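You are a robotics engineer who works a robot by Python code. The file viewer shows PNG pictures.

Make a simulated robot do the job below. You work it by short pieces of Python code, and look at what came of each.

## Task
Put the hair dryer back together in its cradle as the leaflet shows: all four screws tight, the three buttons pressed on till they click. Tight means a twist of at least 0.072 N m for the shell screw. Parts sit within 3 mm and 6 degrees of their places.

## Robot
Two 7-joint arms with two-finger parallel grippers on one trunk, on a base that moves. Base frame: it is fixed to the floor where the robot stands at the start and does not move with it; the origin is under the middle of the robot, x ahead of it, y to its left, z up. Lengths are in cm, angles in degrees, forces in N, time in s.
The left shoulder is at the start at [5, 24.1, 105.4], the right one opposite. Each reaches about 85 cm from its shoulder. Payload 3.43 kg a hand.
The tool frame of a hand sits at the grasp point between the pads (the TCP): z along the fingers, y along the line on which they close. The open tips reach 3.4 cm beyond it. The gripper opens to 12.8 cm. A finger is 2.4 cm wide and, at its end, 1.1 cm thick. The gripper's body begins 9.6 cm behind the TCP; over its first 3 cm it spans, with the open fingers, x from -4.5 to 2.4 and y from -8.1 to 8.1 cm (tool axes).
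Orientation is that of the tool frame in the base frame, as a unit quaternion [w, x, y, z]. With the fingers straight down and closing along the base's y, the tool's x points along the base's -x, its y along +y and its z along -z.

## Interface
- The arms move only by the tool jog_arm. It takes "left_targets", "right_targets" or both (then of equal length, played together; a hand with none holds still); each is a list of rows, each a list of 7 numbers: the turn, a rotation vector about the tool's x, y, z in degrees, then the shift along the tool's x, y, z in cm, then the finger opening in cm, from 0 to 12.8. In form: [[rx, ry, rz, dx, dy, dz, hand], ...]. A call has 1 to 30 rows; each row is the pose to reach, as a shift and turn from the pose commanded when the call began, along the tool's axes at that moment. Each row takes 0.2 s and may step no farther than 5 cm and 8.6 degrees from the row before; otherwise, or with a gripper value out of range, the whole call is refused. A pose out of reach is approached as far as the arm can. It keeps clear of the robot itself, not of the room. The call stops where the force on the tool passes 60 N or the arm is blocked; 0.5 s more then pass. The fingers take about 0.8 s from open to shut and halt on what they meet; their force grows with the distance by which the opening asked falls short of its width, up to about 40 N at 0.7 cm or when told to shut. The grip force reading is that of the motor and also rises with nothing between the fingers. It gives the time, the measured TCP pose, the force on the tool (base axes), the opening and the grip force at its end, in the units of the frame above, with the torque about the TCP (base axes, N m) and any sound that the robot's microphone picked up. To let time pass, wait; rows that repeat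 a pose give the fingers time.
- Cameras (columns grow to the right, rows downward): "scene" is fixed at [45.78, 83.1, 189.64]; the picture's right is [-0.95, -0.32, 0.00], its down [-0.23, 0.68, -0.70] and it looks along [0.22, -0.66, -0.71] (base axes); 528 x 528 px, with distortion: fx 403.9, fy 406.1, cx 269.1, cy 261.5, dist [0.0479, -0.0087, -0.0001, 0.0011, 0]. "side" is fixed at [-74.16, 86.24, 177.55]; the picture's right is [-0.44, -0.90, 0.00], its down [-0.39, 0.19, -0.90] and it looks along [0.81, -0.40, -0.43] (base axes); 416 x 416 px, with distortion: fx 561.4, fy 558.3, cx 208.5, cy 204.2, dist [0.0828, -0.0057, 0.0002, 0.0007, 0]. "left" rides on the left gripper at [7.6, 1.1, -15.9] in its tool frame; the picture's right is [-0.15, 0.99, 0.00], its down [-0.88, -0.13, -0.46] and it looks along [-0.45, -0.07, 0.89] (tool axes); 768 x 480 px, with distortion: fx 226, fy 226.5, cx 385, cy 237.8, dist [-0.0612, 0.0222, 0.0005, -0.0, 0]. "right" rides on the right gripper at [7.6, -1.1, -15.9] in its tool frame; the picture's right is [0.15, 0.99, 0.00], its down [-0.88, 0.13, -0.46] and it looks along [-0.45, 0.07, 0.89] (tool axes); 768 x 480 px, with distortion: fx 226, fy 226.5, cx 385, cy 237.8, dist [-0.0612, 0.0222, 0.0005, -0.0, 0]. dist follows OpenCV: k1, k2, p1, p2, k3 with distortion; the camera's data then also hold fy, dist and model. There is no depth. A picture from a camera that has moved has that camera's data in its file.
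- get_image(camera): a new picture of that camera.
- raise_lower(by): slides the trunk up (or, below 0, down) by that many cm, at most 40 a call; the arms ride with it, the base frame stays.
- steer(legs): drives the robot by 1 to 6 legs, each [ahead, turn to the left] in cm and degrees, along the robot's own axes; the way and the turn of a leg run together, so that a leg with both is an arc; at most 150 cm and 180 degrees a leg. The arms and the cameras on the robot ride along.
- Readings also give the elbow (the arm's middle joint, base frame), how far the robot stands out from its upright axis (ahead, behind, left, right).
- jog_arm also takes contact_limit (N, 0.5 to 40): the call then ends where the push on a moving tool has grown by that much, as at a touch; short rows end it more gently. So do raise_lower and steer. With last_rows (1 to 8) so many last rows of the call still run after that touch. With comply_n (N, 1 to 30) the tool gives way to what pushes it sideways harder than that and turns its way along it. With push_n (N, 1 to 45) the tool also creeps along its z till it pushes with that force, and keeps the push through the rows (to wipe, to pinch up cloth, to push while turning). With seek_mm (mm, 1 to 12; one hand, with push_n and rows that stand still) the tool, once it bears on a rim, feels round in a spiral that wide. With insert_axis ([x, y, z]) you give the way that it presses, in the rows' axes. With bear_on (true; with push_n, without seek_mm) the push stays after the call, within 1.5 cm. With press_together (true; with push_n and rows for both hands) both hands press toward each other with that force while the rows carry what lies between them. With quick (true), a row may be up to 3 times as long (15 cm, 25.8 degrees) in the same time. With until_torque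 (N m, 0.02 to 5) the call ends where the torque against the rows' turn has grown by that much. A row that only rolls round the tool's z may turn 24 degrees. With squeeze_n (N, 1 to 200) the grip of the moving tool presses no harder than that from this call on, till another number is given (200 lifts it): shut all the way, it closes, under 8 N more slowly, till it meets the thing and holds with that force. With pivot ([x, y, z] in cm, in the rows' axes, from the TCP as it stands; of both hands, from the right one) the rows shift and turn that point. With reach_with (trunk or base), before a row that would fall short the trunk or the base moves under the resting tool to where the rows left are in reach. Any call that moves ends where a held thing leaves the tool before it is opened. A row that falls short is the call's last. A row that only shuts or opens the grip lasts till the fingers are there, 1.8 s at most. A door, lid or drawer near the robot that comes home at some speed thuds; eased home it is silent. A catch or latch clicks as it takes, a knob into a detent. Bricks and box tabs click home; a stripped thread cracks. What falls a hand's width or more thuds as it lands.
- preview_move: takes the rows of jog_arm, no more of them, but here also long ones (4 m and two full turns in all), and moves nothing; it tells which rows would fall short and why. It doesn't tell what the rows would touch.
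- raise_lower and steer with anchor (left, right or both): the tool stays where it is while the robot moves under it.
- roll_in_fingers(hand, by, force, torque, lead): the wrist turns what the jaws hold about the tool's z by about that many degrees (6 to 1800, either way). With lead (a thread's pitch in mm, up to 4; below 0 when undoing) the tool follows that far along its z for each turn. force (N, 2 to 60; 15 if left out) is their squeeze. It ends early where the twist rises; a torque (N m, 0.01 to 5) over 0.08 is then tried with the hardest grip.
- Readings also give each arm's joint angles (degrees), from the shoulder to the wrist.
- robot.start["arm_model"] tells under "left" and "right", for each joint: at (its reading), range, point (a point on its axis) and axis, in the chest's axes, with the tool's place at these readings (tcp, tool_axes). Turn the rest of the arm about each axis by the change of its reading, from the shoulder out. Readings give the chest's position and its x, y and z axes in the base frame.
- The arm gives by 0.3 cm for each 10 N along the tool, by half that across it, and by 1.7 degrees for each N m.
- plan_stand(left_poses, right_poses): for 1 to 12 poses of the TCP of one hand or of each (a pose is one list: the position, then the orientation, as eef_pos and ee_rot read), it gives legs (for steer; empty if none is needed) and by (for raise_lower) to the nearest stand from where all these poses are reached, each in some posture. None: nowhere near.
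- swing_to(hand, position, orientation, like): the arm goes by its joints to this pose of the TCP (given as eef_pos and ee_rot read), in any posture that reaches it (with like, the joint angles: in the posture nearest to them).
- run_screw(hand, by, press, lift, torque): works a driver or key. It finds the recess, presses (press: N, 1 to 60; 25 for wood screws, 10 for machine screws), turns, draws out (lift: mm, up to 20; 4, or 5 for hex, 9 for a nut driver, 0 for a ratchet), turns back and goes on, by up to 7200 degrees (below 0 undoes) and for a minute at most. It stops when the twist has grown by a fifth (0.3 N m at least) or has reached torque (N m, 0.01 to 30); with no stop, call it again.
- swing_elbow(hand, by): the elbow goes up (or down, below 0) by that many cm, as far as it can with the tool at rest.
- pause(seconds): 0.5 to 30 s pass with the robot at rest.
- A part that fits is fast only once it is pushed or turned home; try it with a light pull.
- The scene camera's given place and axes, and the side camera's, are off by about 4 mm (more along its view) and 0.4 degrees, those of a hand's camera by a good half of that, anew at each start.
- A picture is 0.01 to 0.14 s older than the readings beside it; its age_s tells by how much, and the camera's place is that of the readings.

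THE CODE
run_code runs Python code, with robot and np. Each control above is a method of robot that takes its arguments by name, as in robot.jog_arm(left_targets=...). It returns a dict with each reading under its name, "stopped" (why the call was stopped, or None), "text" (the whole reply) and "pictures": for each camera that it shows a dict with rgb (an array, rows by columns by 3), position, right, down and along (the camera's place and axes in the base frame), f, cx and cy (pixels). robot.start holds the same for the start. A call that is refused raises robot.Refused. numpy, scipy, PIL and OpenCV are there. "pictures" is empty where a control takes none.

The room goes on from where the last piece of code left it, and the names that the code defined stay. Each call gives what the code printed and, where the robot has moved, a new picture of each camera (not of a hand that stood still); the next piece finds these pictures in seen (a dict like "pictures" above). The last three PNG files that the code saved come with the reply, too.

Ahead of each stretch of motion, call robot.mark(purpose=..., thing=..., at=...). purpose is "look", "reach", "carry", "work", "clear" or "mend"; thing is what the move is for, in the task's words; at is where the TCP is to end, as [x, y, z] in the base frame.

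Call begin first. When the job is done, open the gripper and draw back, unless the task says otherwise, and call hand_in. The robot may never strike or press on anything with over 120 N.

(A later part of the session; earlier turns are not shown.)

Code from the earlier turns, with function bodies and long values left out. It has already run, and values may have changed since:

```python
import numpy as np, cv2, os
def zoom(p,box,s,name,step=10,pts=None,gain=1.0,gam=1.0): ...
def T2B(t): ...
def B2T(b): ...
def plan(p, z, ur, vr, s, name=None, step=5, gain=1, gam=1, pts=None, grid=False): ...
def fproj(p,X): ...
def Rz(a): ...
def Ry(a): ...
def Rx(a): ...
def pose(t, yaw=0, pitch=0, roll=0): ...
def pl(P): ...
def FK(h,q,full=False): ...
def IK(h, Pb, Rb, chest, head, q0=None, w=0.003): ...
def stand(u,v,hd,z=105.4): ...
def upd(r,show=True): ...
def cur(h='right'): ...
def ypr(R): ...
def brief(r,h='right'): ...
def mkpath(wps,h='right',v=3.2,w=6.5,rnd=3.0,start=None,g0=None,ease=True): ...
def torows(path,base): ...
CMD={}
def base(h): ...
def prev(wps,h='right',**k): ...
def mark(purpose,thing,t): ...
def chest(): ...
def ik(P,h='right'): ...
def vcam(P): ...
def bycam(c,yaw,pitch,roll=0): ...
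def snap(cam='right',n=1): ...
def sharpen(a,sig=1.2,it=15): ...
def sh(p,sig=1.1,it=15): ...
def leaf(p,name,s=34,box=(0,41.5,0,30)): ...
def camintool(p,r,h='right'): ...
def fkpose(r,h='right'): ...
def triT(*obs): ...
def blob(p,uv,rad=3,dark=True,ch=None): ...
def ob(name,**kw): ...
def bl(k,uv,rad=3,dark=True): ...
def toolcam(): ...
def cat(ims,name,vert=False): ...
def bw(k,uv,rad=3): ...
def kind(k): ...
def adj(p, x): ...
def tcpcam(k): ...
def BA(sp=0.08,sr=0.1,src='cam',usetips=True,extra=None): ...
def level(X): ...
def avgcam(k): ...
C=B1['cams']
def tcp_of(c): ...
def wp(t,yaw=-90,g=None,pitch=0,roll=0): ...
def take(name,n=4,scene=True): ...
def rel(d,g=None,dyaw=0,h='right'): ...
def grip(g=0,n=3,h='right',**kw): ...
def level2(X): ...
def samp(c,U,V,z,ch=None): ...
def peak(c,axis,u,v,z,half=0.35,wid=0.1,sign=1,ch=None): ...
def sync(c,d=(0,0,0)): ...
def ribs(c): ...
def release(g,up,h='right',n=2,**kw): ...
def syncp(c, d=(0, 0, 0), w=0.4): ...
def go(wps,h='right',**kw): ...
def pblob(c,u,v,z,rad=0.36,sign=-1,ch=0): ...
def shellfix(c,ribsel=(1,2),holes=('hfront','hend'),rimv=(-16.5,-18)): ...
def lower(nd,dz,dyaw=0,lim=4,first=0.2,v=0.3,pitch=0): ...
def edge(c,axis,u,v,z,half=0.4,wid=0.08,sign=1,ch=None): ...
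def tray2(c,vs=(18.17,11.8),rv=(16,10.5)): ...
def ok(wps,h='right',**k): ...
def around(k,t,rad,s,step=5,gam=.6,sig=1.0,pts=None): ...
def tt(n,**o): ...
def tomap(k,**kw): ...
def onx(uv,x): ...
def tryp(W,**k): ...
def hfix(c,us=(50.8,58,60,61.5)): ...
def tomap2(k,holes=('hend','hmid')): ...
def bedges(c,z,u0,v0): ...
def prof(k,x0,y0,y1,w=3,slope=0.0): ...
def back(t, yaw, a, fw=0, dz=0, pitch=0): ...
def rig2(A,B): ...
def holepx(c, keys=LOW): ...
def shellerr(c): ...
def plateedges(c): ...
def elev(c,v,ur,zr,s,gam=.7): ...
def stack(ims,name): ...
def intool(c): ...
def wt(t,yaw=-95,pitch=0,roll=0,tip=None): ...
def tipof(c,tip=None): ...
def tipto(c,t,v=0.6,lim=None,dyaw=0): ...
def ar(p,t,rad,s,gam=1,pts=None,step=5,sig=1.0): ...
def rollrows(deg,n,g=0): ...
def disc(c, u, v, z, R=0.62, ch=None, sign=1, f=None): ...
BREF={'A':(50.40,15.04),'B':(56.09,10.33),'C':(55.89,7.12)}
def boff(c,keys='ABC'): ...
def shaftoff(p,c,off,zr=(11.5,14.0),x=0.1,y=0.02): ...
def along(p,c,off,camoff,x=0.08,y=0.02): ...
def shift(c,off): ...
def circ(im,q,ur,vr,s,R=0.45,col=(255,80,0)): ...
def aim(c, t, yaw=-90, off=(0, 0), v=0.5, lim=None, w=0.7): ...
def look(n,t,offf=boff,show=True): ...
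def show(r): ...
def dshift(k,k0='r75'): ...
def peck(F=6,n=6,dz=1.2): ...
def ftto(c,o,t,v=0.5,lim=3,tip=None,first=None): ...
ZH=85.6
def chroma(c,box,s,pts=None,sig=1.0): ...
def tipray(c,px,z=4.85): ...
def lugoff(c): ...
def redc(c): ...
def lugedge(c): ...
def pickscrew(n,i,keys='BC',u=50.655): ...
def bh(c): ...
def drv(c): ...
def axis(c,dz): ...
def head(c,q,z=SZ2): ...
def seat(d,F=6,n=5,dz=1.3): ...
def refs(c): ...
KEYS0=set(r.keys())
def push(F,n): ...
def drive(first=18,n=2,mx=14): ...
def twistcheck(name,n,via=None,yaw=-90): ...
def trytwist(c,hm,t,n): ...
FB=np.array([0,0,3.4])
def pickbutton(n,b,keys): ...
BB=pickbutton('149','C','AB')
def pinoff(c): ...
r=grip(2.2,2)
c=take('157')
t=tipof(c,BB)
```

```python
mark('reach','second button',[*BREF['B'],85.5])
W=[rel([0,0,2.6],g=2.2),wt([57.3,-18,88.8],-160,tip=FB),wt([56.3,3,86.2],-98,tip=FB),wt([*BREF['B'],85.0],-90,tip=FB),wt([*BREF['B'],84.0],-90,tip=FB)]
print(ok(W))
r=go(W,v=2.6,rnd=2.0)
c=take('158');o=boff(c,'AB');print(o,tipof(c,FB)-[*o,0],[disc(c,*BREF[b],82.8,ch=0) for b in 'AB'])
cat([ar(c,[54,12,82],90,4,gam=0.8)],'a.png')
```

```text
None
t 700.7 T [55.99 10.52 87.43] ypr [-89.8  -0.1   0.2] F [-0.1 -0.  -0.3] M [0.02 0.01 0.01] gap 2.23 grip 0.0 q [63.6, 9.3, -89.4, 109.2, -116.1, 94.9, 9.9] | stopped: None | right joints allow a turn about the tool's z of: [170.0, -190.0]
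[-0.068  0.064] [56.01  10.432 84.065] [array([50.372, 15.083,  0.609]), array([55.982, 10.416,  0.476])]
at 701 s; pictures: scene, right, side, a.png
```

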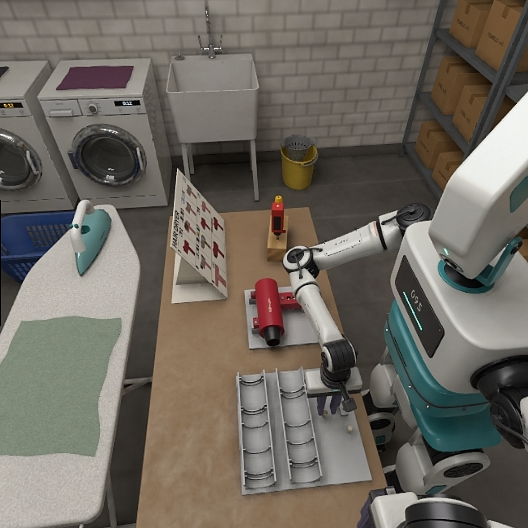

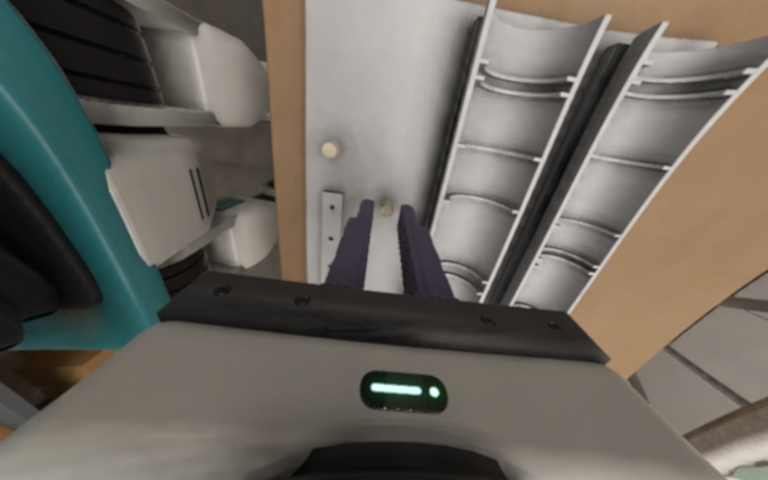

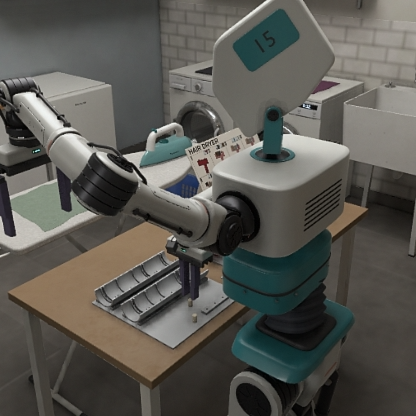

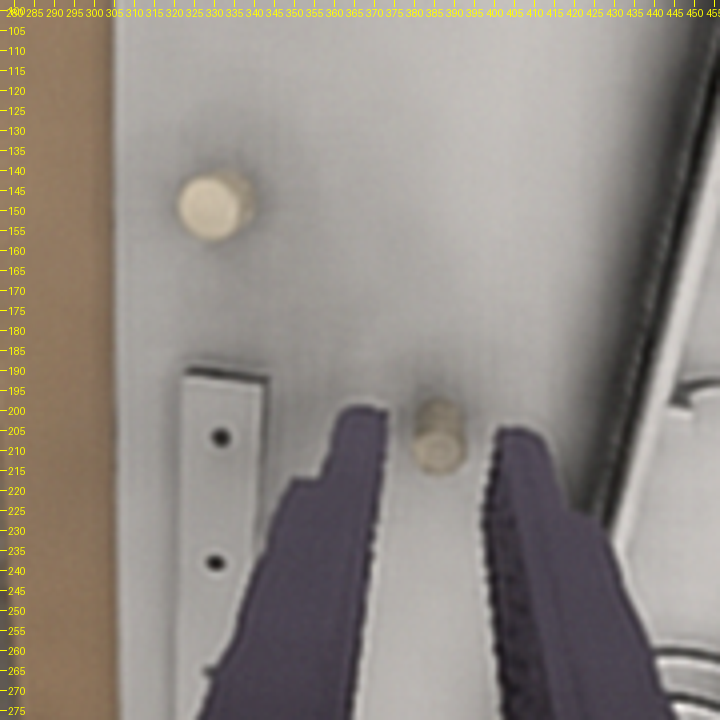

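```python
c=C['r158'];o=boff(c,'A');print(o, disc(c,*BREF['B'],82.8,ch='rb'))
BB=pickbutton('158','B','A')
cat([ar(C['r158'],[56.1,10.3,82.8],30,10,gam=0.8,pts=[[BREF['B'][0]+o[0]+0.6*np.cos(a),BREF['B'][1]+o[1]+0.6*np.sin(a),82.8] for a in np.linspace(0,6.28,9)]),ar(C['r158c'],[56.1,10.3,82.8],30,10,gam=0.7)],'a.png')
```

```text
[-0.028  0.043] [56.04  10.456  0.67 ]
t 702.2 T [56.07 10.27 85.56] ypr [-89.9  -0.1   0.2] F [-0.5  0.2  0.2] M [-0.    0.01  0.03] gap 2.23 grip 0.1 q [62.1, 9.8, -91.2, 107.7, -118.2, 92.7, 8.8] | stopped: None | right joints allow a turn about the tool's z of: [180.0, -190.0]
at [ 0.01 -0.02  0.1 ]
t 703.4 T [56.   10.25 85.69] ypr [-89.9  -0.1   0.2] F [-0.6  0.3 -0.4] M [-0.05  0.   -0.01] gap 1.17 grip 29.5 q [62.2, 9.9, -91.1, 107.8, -118.1, 92.8, 8.9] | stopped: None | right joints allow a turn about the tool's z of: [180.0, -190.0]
bottom in tool [ 0.04 -0.01  5.19]
at 703 s; pictures: scene, right, side, a.png
```

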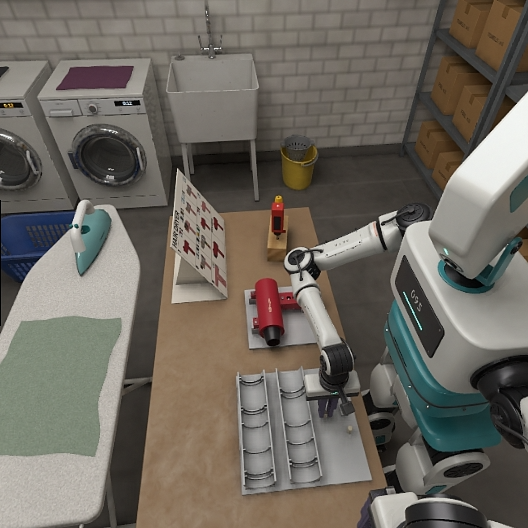

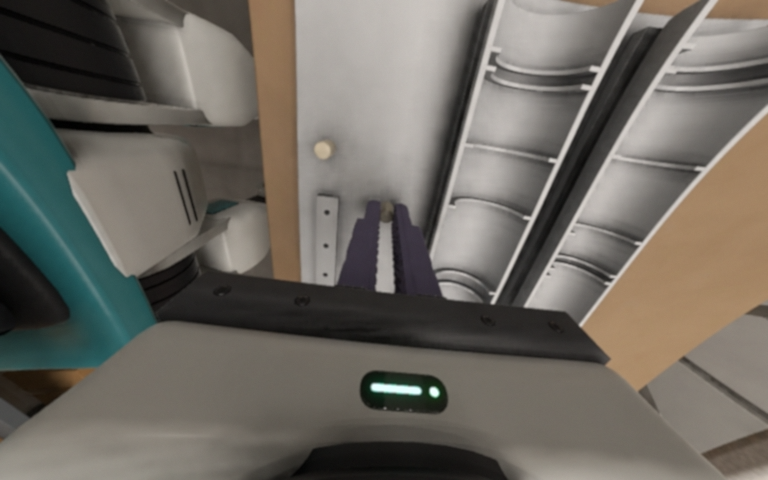

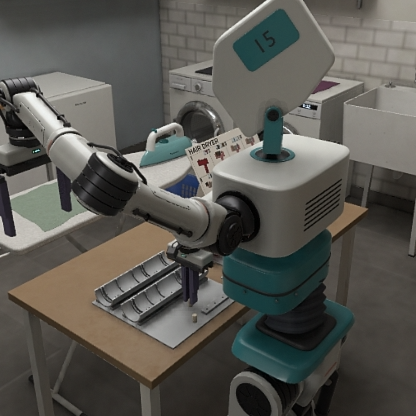

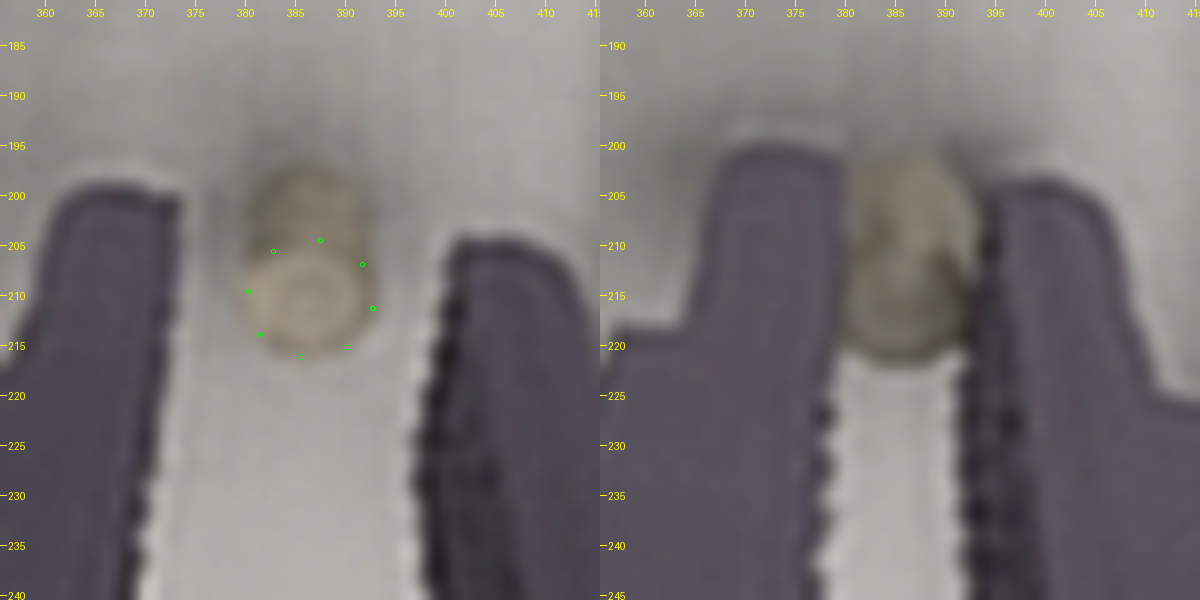

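```python
BB=np.array([0.02,0.0,5.15])
mark('carry','second button',[58.95,-27.4,89.5])
W=[rel([0,0,2.5],g=0),wt([56.3,3,86.0],-98,tip=BB),wt([58.0,-18,88.4],-160,tip=BB),wt([58.95,-27.4,88.2],-180,tip=BB),wt([58.95,-27.4,86.6],-180,tip=BB)]
print(ok(W))
r=go(W,v=2.4,rnd=1.5)
c=take('159',n=6);t=tipof(c,BB);print(t,disc(c,60.85,-27.4,ZH,R=0.68,ch=0,sign=-1),head(c,(62.9,-27.36),86.0))
P,R=tcp_of(c)
ring=lambda z:[B2T(P+R@(BB+[0.6*np.cos(a),0.6*np.sin(a),-z])) for a in np.linspace(0,6.28,13)]
cat([ar(c,[59,-27.4,85.6],36,9,gam=0.7),ar(c,[59,-27.4,85.6],36,9,gam=0.7,pts=ring(0)+ring(2.33))],'a.png')
```

```text
None
t 708.0 T [ 58.88 -27.47  91.6 ] ypr [179.9   0.1  -0. ] F [-1.1 -0.  -0.1] M [-0.01 -0.02  0.  ] gap 1.17 grip 29.0 q [53.3, 83.6, -68.4, 128.0, -102.2, 80.7, 46.1] | stopped: None | right joints allow a turn about the tool's z of: [120.0, -210.0]
[ 58.872 -27.395  86.51 ] [ 60.854 -27.363   0.675] [ 62.916 -27.324   0.415]
at 708 s; pictures: scene, right, side, a.png
```

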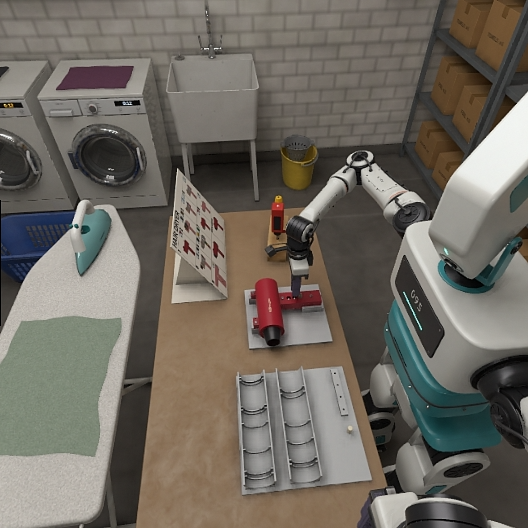

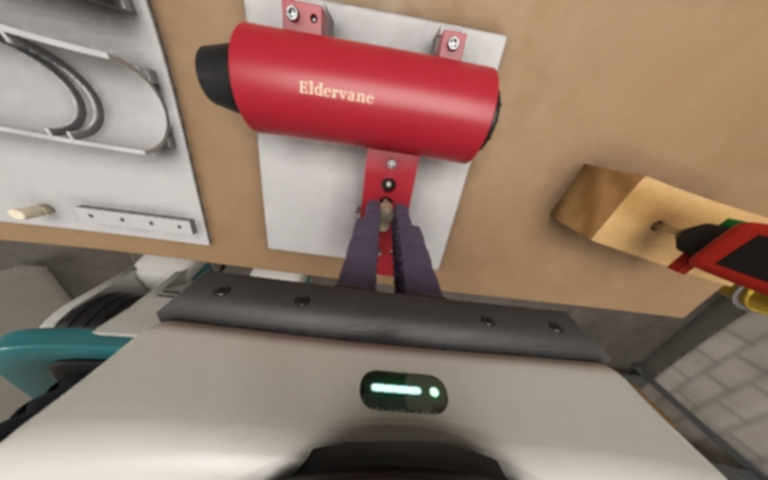

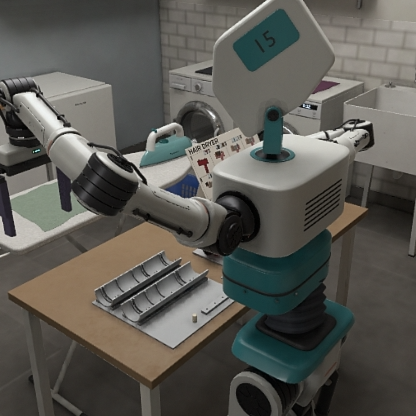

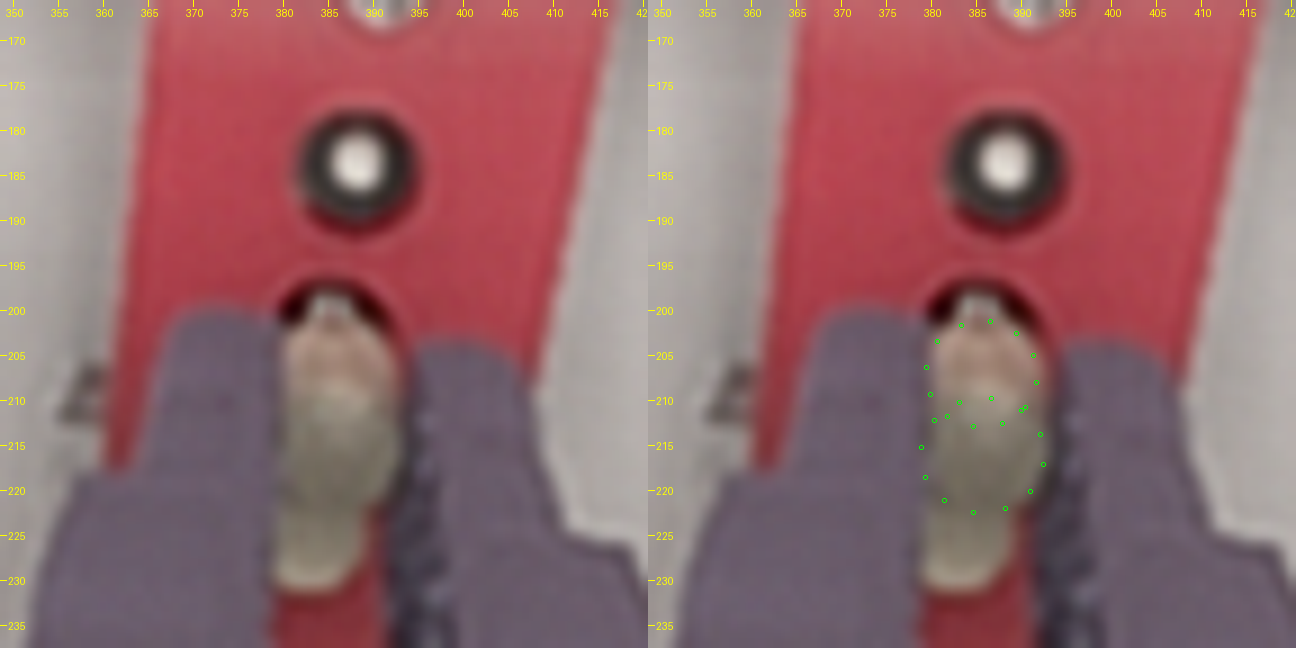

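```python
d=np.array([58.93,-27.365,85.15])-t
r=go([rel([d[0]+0.02,d[1],-0.45]),rel([d[0],d[1],d[2]])],v=0.3,rnd=0,contact_limit=4)
c=take('160');t=tipof(c,BB);print(t,disc(c,60.85,-27.4,ZH,R=0.68,ch=0,sign=-1),r.get('heard'))
if not r['stopped'] and B2T(r['right_wrist_force'])[2]<2.0:
    mark('work','second button',[58.93,-27.4,89.5])
    r=go([rel([0,0,84.32-t[2]])],v=0.15,rnd=0,contact_limit=14,ease=False)
    c=take('161');t=tipof(c,BB);print(t,disc(c,60.85,-27.4,ZH,R=0.68,ch=0,sign=-1),r.get('heard'))
cat([ar(C['r160'],[59,-27.4,85.6],36,9,gam=0.7),ar(c,[59,-27.4,85.6],36,9,gam=0.7)],'a.png')
```

```text
t 709.7 T [ 58.8  -27.39  90.22] ypr [179.9   0.1  -0. ] F [ 0.2  0.7 -0.9] M [-0.03  0.    0.  ] gap 1.17 grip 29.6 q [51.8, 82.8, -69.4, 127.3, -104.1, 79.1, 46.4] | stopped: None | right joints allow a turn about the tool's z of: [120.0, -210.0]
[ 58.854 -27.29   85.158] [ 60.847 -27.333   0.679] None
t 711.3 T [ 59.13 -27.35  89.51] ypr [179.9   0.1  -0. ] F [ 0.6 -0.1  0.7] M [-0.01  0.    0.04] gap 1.17 grip 28.9 q [51.1, 82.2, -69.9, 126.6, -105.1, 78.3, 46.5] | stopped: None | right joints allow a turn about the tool's z of: [120.0, -220.0]
[ 59.073 -27.29   84.431] [ 60.978 -27.358   0.677] None
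at 711 s; pictures: scene, right, side, a.png
```

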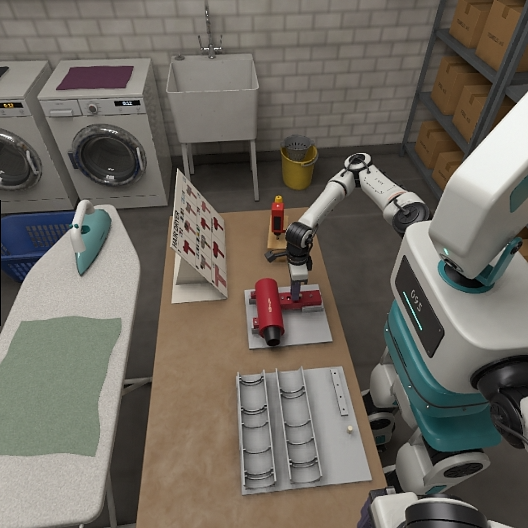

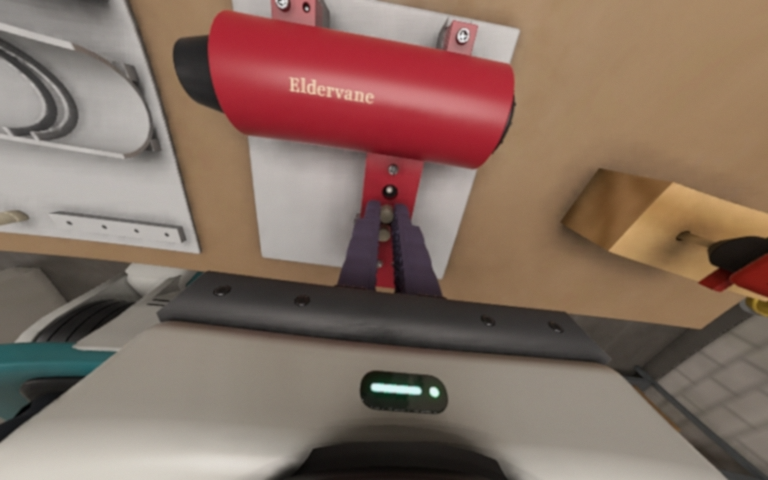

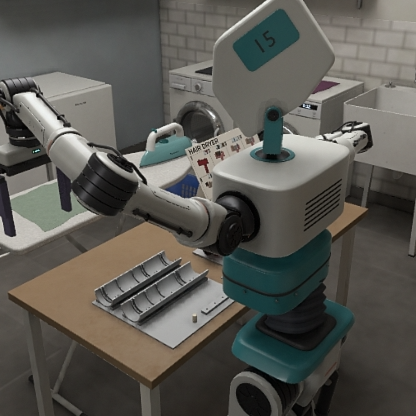

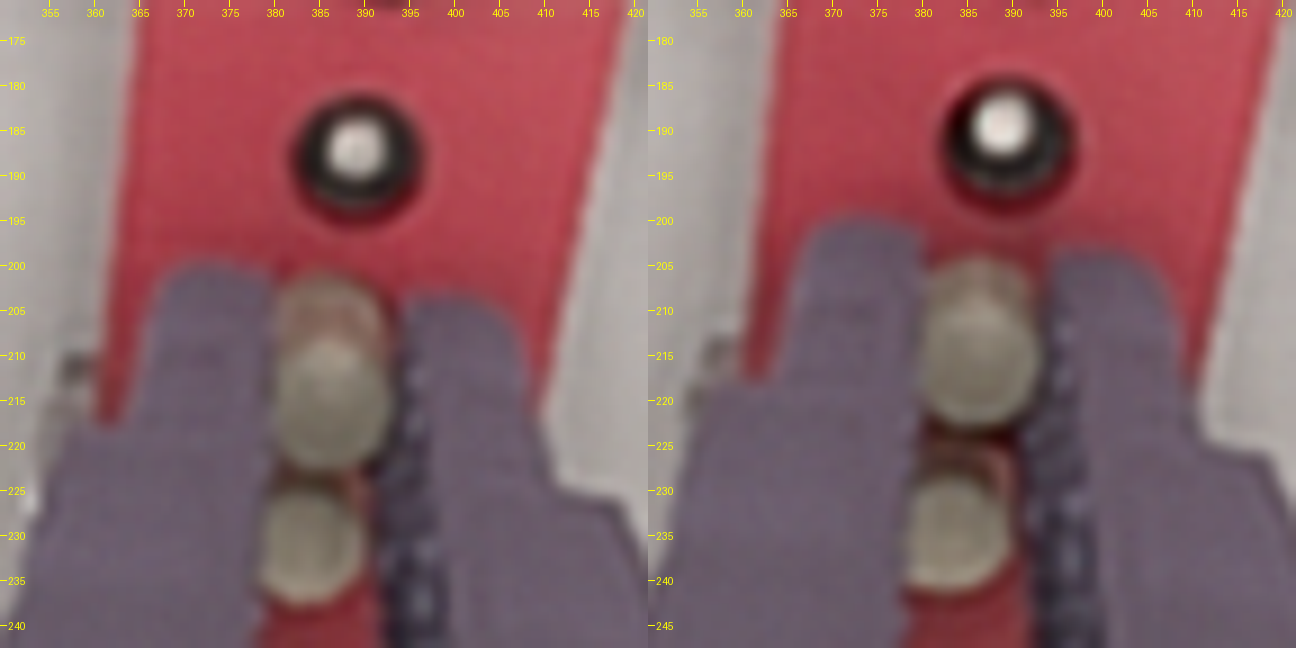

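```python
r=go([rel([0,0,-0.25])],v=0.12,rnd=0,contact_limit=14,ease=False)
c=take('162');t=tipof(c,BB);print(t,disc(c,60.85,-27.4,ZH,R=0.68,ch=0,sign=-1),r.get('heard'))
cat([ar(C['r161'],[59,-27.4,85.6],36,9,gam=0.7),ar(c,[59,-27.4,85.6],36,9,gam=0.7)],'a.png')
```

```text
t 712.1 T [ 59.02 -27.43  89.44] ypr [179.9   0.    0.1] F [-1.1 -0.9  2.2] M [-0.07 -0.   -0.01] gap 1.17 grip 29.2 q [50.9, 82.0, -70.0, 126.5, -105.4, 78.2, 46.6] | stopped: None | right joints allow a turn about the tool's z of: [120.0, -220.0] / heard: snap
[ 59.007 -27.379  84.306] [ 60.9   -27.438   0.689] snap
at 712 s; pictures: scene, side, a.png
```

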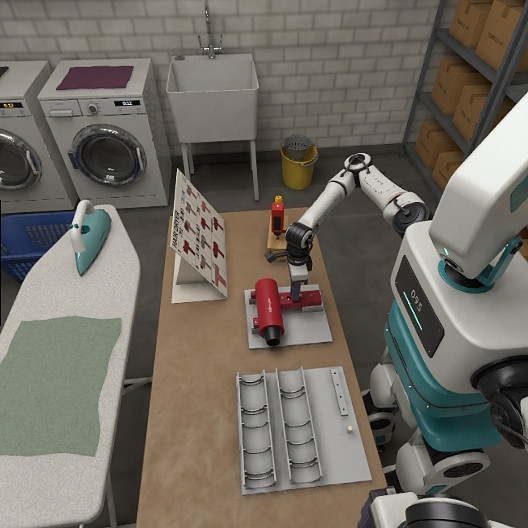

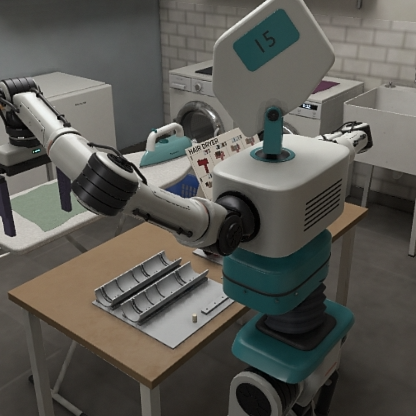

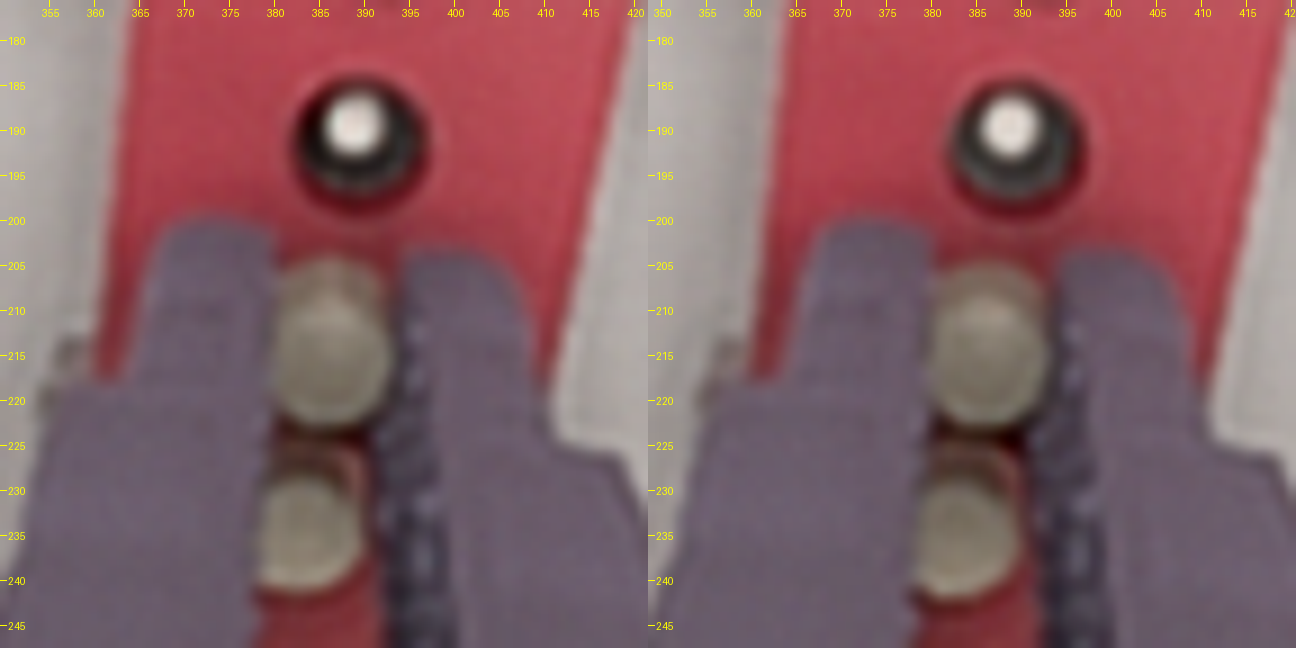

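```python
mark('clear','second button',[58.95,-27.4,92])
r=grip(2.2,2);CMD.pop('right',None)
c=take('163')
mark('reach','third button',[*BREF['A'],85.5])
W=[rel([0,0,2.6],g=2.2),wt([58.0,-18,88.8],-160,tip=FB),wt([54.0,4,86.2],-100,tip=FB),wt([*BREF['A'],85.0],-90,tip=FB),wt([*BREF['A'],84.0],-90,tip=FB)]
print(ok(W))
r=go(W,v=2.6,rnd=2.0)
c=take('164');print(tipof(c,FB),disc(c,*BREF['A'],82.8,ch=0),disc(c,*BREF['A'],82.8,ch='rb'))
cat([ar(C['r163'],[59,-27.4,85.6],36,9,gam=0.7),ar(c,[50.4,15,82.8],36,9,gam=0.8,pts=[[BREF['A'][0]+0.6*np.cos(a),BREF['A'][1]+0.6*np.sin(a),z] for a in np.linspace(0,6.28,9) for z in (82.8,80.47)])],'a.png')
```

```text
t 713.1 T [ 59.03 -27.32  89.26] ypr [179.9   0.    0.1] F [-0.4  0.4 -0.1] M [ 0.01  0.   -0.01] gap 2.19 grip 0.1 q [50.8, 81.9, -70.1, 126.5, -105.6, 78.1, 46.6] | stopped: None | right joints allow a turn about the tool's z of: [120.0, -220.0]
None
t 717.7 T [50.18 15.08 87.51] ypr [-90.1  -0.1   0.1] F [0.  0.1 0.4] M [-0.03  0.03 -0.01] gap 2.19 grip 0.0 q [61.3, -1.2, -92.2, 108.3, -117.9, 97.5, 19.7] | stopped: None | right joints allow a turn about the tool's z of: [160.0, -200.0]
[50.221 15.101 84.182] [50.371 15.118  0.434] [50.347 15.279  0.725]
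at 718 s; pictures: scene, right, side, a.png
```

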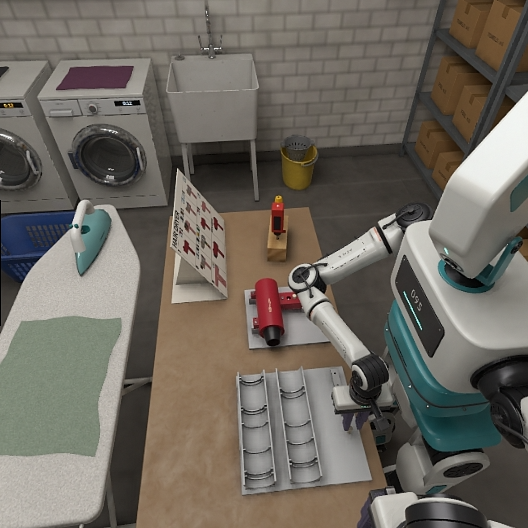

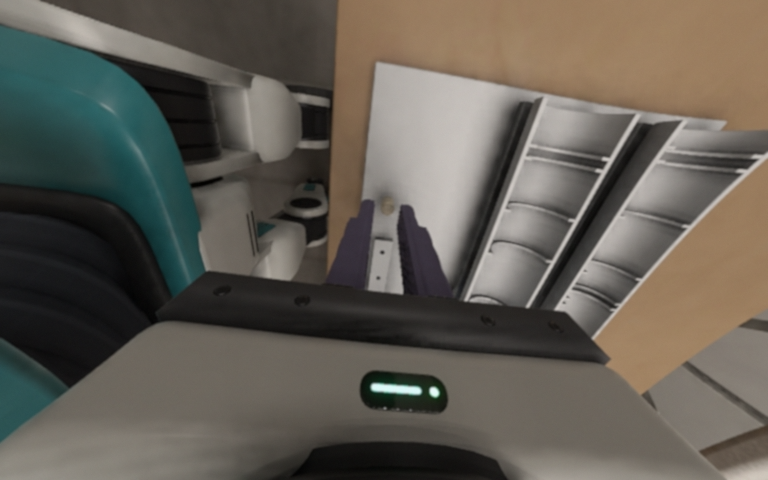

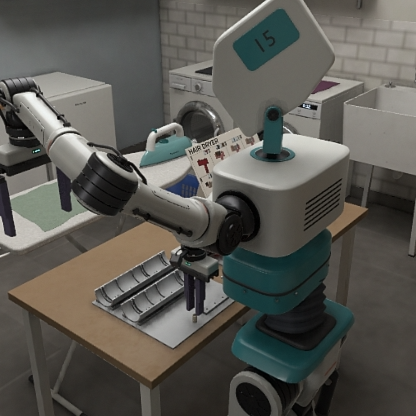

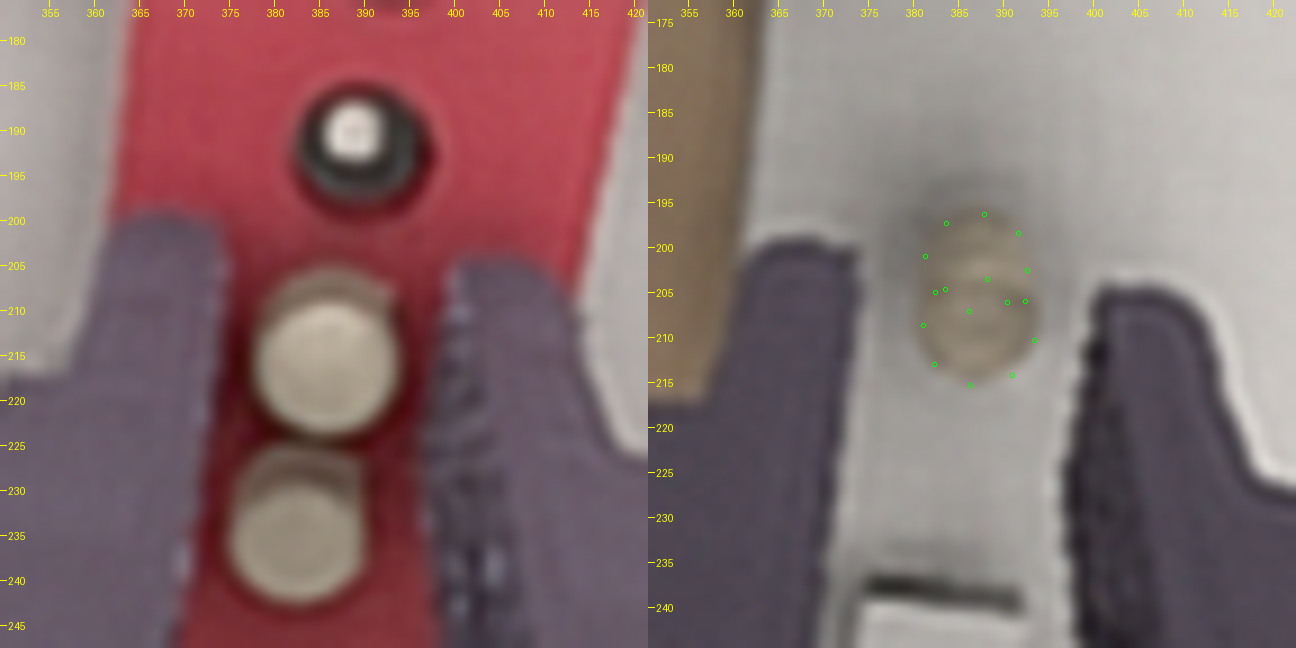

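```python
c=C['r164'];o=np.array([-0.03,0.05]);tg=np.array([*BREF['A'],82.1])
r=ftto(c,o,tg,tip=FB,v=0.6,first=0.6)
c=take('165');ft=tipof(c,FB);print(ft)
assert not r['stopped'] and abs(ft[0]-tg[0])<0.25 and abs(ft[1]-tg[1])<0.3 and abs(ft[2]-tg[2])<0.25
r=grip(0,2,squeeze_n=30);CMD.pop('right',None)
c=take('166',n=6);P,R=tcp_of(c);print(tipof(c,FB),R.T@(T2B([*(BREF['A']+o),80.47])-P))
BB=np.array([0,0,5.05])
ring=lambda z:[B2T(P+R@(BB+[0.6*np.cos(a),0.6*np.sin(a),-z])) for a in np.linspace(0,6.28,13)]
cat([ar(C['r165'],[50.4,15,82.8],30,9,gam=0.7),ar(c,[50.4,15,82.8],30,9,gam=0.7,pts=ring(0)+ring(2.33))],'a.png')
```

```text
t 719.3 T [50.38 15.18 85.49] ypr [-90.1  -0.1   0.1] F [-0.7  0.1 -0.2] M [-0.01  0.   -0.04] gap 2.19 grip 0.0 q [59.9, -0.8, -94.4, 106.4, -120.1, 94.9, 18.6] | stopped: None | right joints allow a turn about the tool's z of: [170.0, -200.0]
[50.266 15.18  82.124]
t 720.5 T [50.38 15.18 85.49] ypr [-90.1  -0.1   0.1] F [ 0.4 -0.2 -0.5] M [-0.04  0.01  0.  ] gap 1.21 grip 25.7 q [59.9, -0.8, -94.4, 106.4, -120.1, 94.9, 18.6] | stopped: None | right joints allow a turn about the tool's z of: [170.0, -200.0]
[50.266 15.18  82.124] [-0.09   0.103  5.054]
at 720 s; pictures: scene, right, side, a.png
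```

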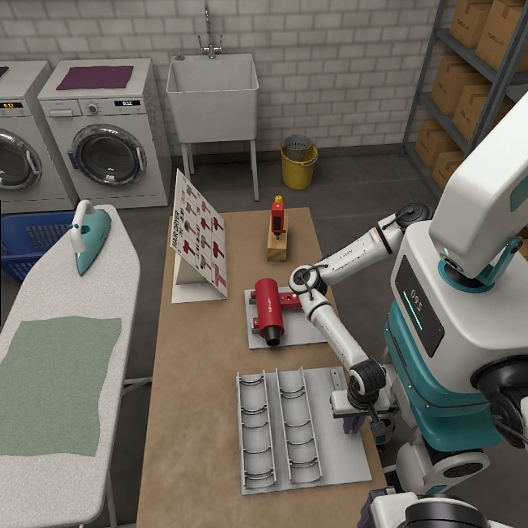

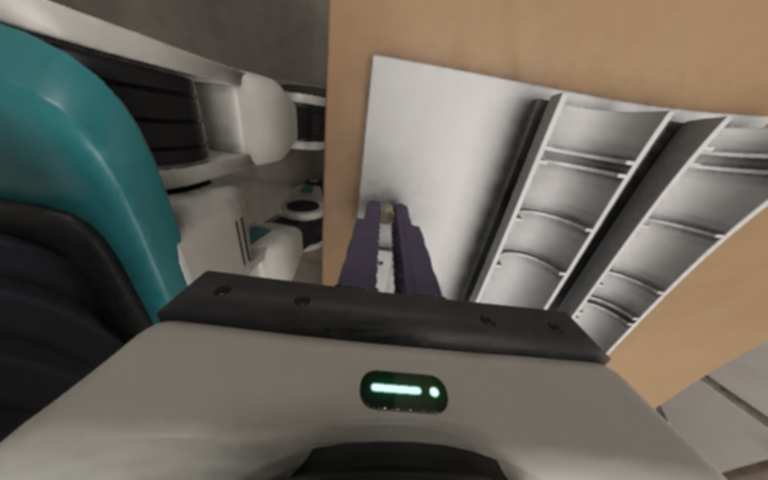

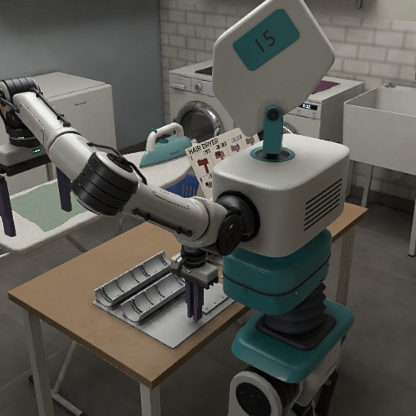

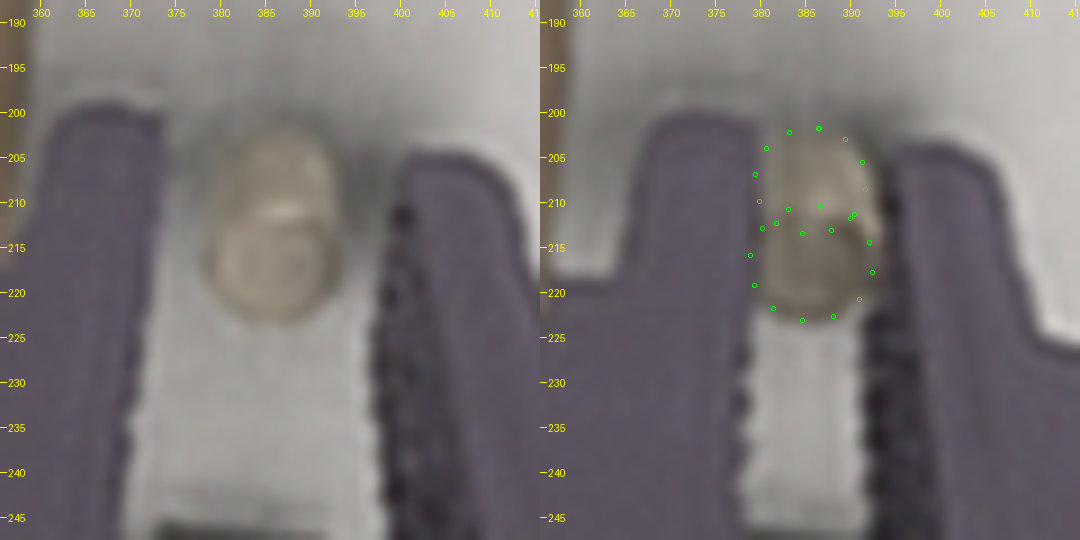

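```python
BB=np.array([-0.02,0.0,5.05])
mark('carry','third button',[60.85,-27.4,89.4])
W=[rel([0,0,2.8],g=0),wt([54.5,3,86.0],-102,tip=BB),wt([59.3,-18,88.6],-160,tip=BB),wt([60.87,-27.4,88.3],-180,tip=BB),wt([60.87,-27.4,86.6],-180,tip=BB)]
print(ok(W))
r=go(W,v=2.4,rnd=1.5)
c=take('167',n=6);t=tipof(c,BB);hd=head(c,(62.9,-27.36),86.0);print(t,hd)
P,R=tcp_of(c)
ring=lambda z:[B2T(P+R@(BB+[0.6*np.cos(a),0.6*np.sin(a),-z])) for a in np.linspace(0,6.28,13)]
hole=[[hd[0]-2.06+0.68*np.cos(a),hd[1]-0.03+0.68*np.sin(a),ZH] for a in np.linspace(-1.3,1.3,7)]
cat([ar(c,[60.9,-27.4,85.6],36,9,gam=0.7),ar(c,[60.9,-27.4,85.6],36,9,gam=0.7,pts=ring(0)+ring(2.33)+hole)],'a.png')
```

```text
None
t 725.4 T [ 61.18 -27.6   91.57] ypr [-179.7   -0.2   -0.1] F [ 0.5 -0.   0.2] M [ 0.03  0.02 -0.01] gap 1.21 grip 25.5 q [53.4, 80.0, -66.8, 123.6, -102.3, 82.4, 44.0] | stopped: None | right joints allow a turn about the tool's z of: [120.0, -210.0]
[ 61.151 -27.525  86.505] [ 62.921 -27.292   0.423]
at 725 s; pictures: scene, right, side, a.png
```

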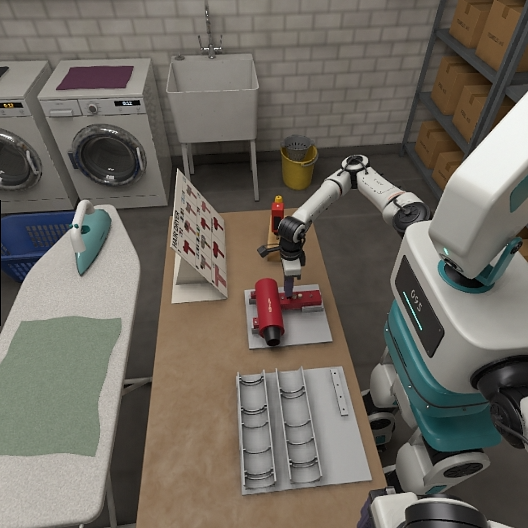

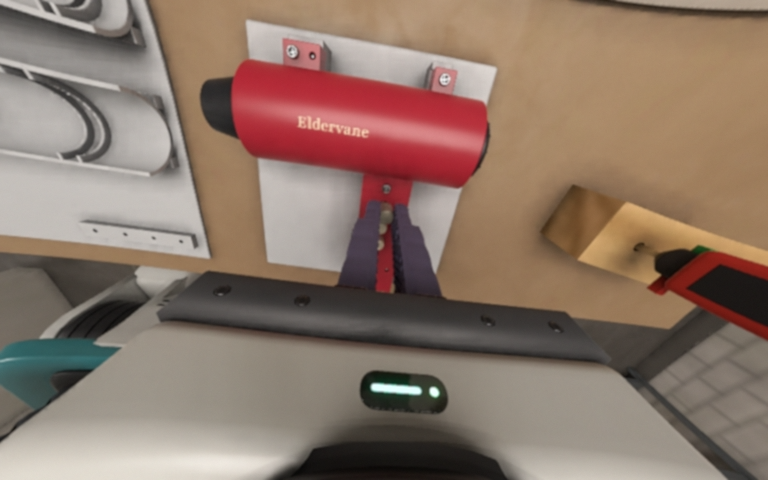

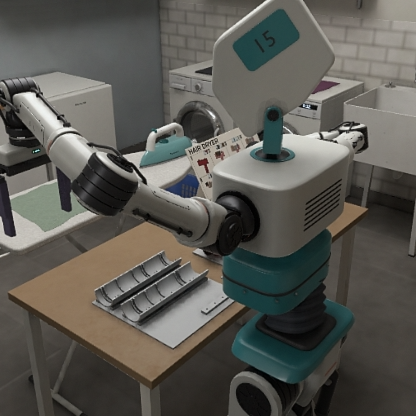

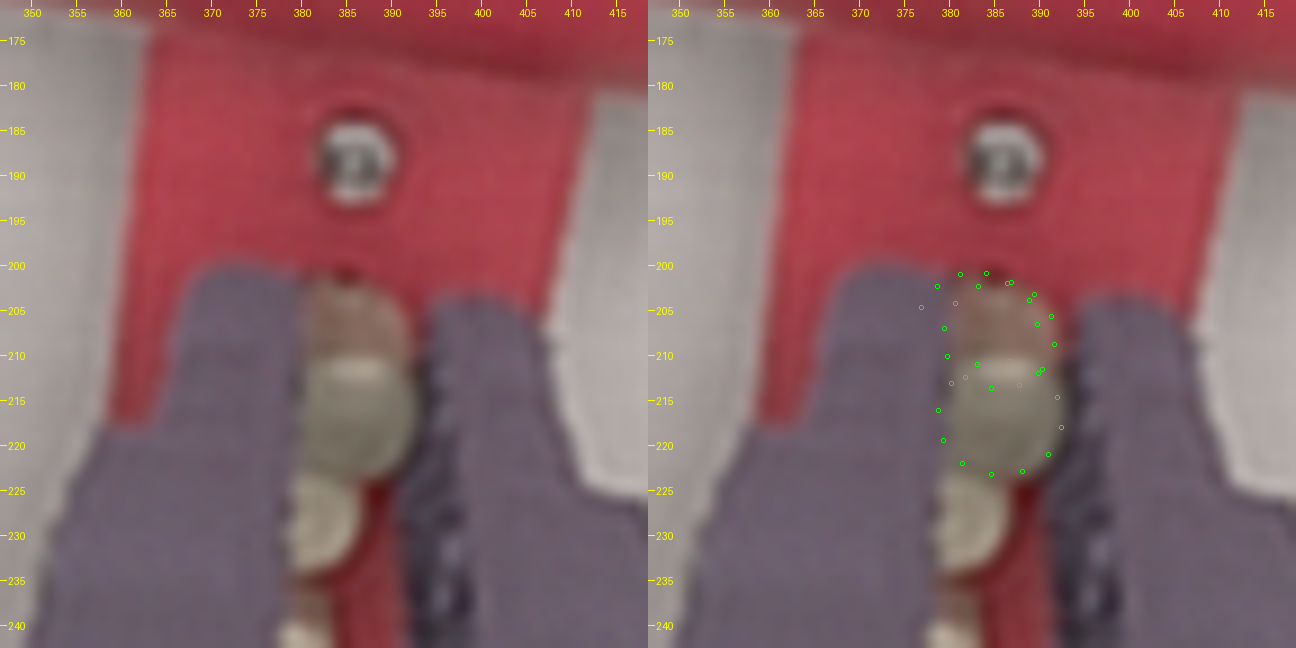

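```python
tg=np.array([hd[0]-2.06,hd[1]-0.02,86.0]);d=tg-t
r=go([rel(d)],v=0.25,rnd=0,contact_limit=4)
c=take('168',n=6);t=tipof(c,BB);hd=head(c,(62.9,-27.36),86.0);e=np.array([hd[0]-2.06,hd[1]-0.02])-t[:2];print(t,hd,e)
if not r['stopped'] and np.abs(e).max()<0.13:
    r=go([rel([e[0],e[1],-0.3]),rel([e[0],e[1],85.15-t[2]])],v=0.3,rnd=0,contact_limit=4)
    c=take('169');t=tipof(c,BB);hd=head(c,(62.9,-27.36),86.0);print(t,hd,np.array([hd[0]-2.06,hd[1]-0.02])-t[:2])
cat([ar(C['r168'],[60.9,-27.4,85.6],36,9,gam=0.7),ar(c,[60.9,-27.4,85.6],36,9,gam=0.7)],'a.png')
```

```text
t 726.7 T [ 60.81 -27.31  91.07] ypr [-179.7   -0.2   -0.1] F [-0.2 -0.2  0.1] M [ 0.02 -0.01 -0.03] gap 1.21 grip 25.1 q [52.7, 79.9, -67.3, 124.2, -103.2, 81.8, 45.0] | stopped: None | right joints allow a turn about the tool's z of: [120.0, -210.0]
[ 60.835 -27.258  86.012] [ 62.968 -27.363   0.404] [ 0.073 -0.126]
t 728.2 T [ 60.83 -27.31  90.6 ] ypr [-179.5   -0.2   -0.1] F [-0.5 -1.1 -1.2] M [ 0.   -0.01 -0.04] gap 1.14 grip 24.3 q [52.1, 79.9, -67.5, 123.9, -103.7, 81.1, 44.7] | stopped: stopped in row 5 (right hand): the force on the tool changed by as much as was asked; the commanded pose now lies on the row's line, as far along as the tool got | right joints allow a turn about the tool's z of: [120.0, -210.0] / stopped in row 5 (right hand): the force on the tool changed by as much as was asked; the commanded pose now lies on the row's line, as far along as the tool got
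[ 60.858 -27.29   85.544] [ 62.999 -27.28    0.402] [ 0.08 -0.01]
at 728 s; pictures: scene, right, side, a.png
```

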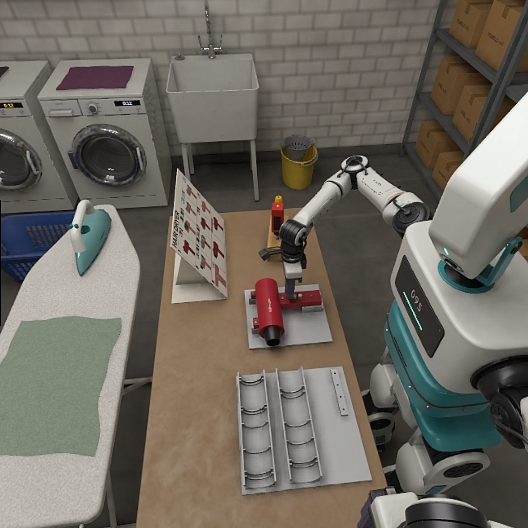

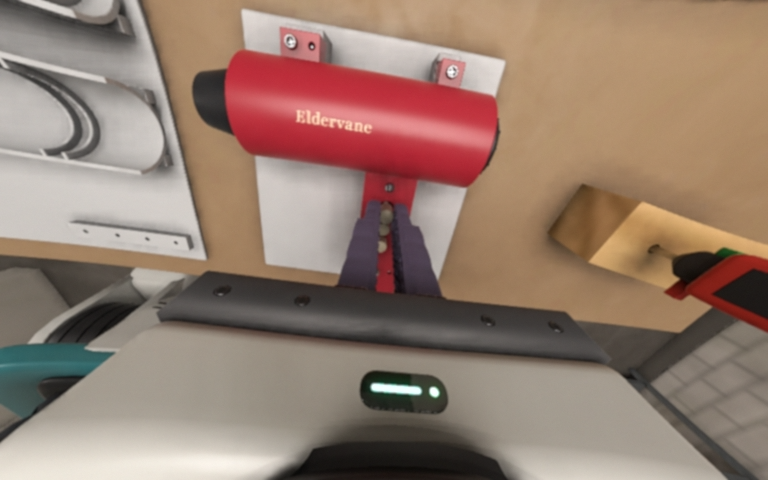

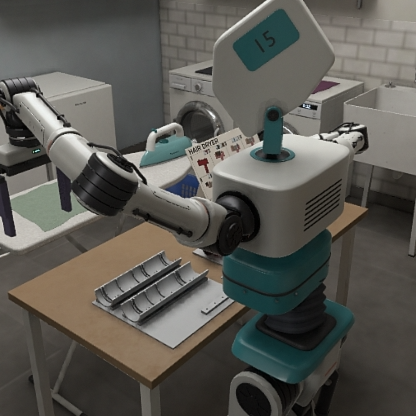

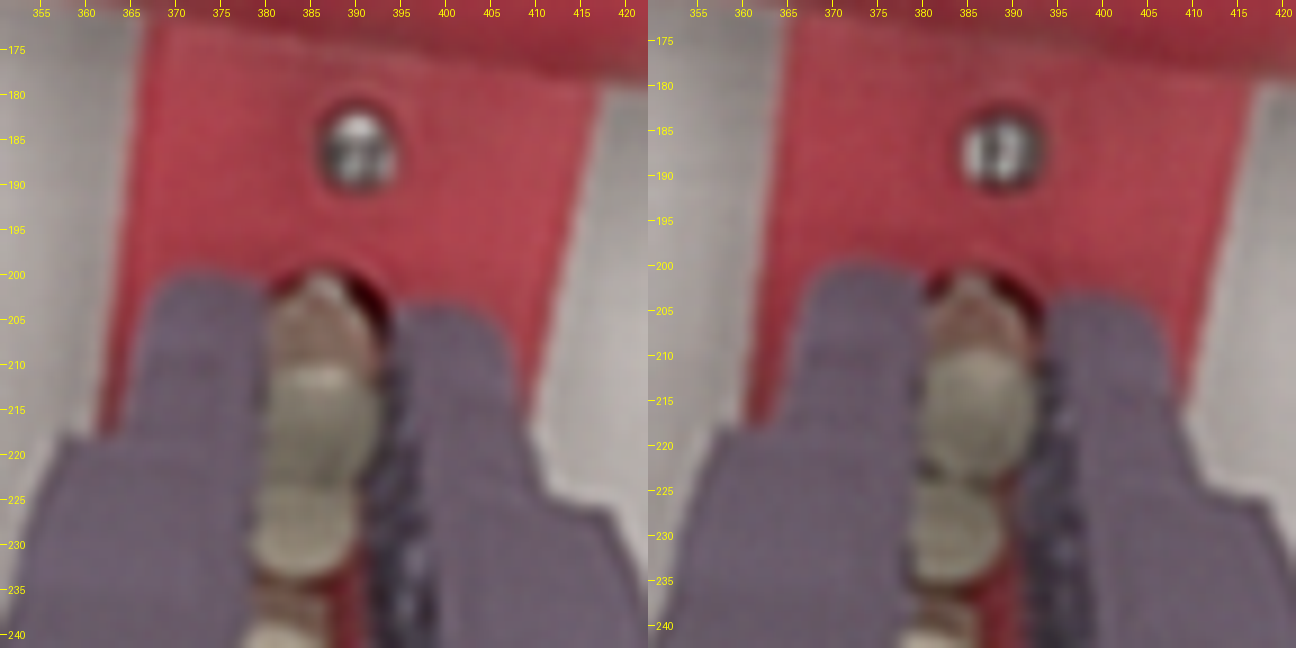

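```python
ims=[]
for k in ('167','168','169'):
    c=C['r'+k];P,R=tcp_of(c);hd=head(c,(62.9,-27.36),86.0)
    ring=lambda z:[B2T(P+R@(BB+[0.6*np.cos(a),0.6*np.sin(a),-z])) for a in np.linspace(0,6.28,13)]
    ims.append(zoom(sh(c,1.0,20),(374,194,398,228),20,None,5,gam=0.7,pts=fproj(c,T2B(ring(0)+ring(2.33)))))
cat(ims,'a.png')
cat([plan(sh(C['r'+k]),ZH,(59,64),(-29,-25.8),130,step=1,gam=0.7,pts=[[*(tipof(C['r'+k],BB)[:2]+0.6*np.array([np.cos(a),np.sin(a)]))] for a in np.linspace(0,6.28,13)]) for k in ('168','169')]+[plan(sh(C['r163']),ZH,(59,64),(-29,-25.8),130,step=1,gam=0.7)],'b.png')
c=C['r163'];print(head(c,(62.9,-27.36),86.0),disc(c,60.85,-27.4,ZH,R=0.68,ch=0,sign=-1))
```

```text
[ 62.925 -27.39    0.438] [ 60.895 -27.421   0.692]
at 728 s; pictures: a.png, b.png
```

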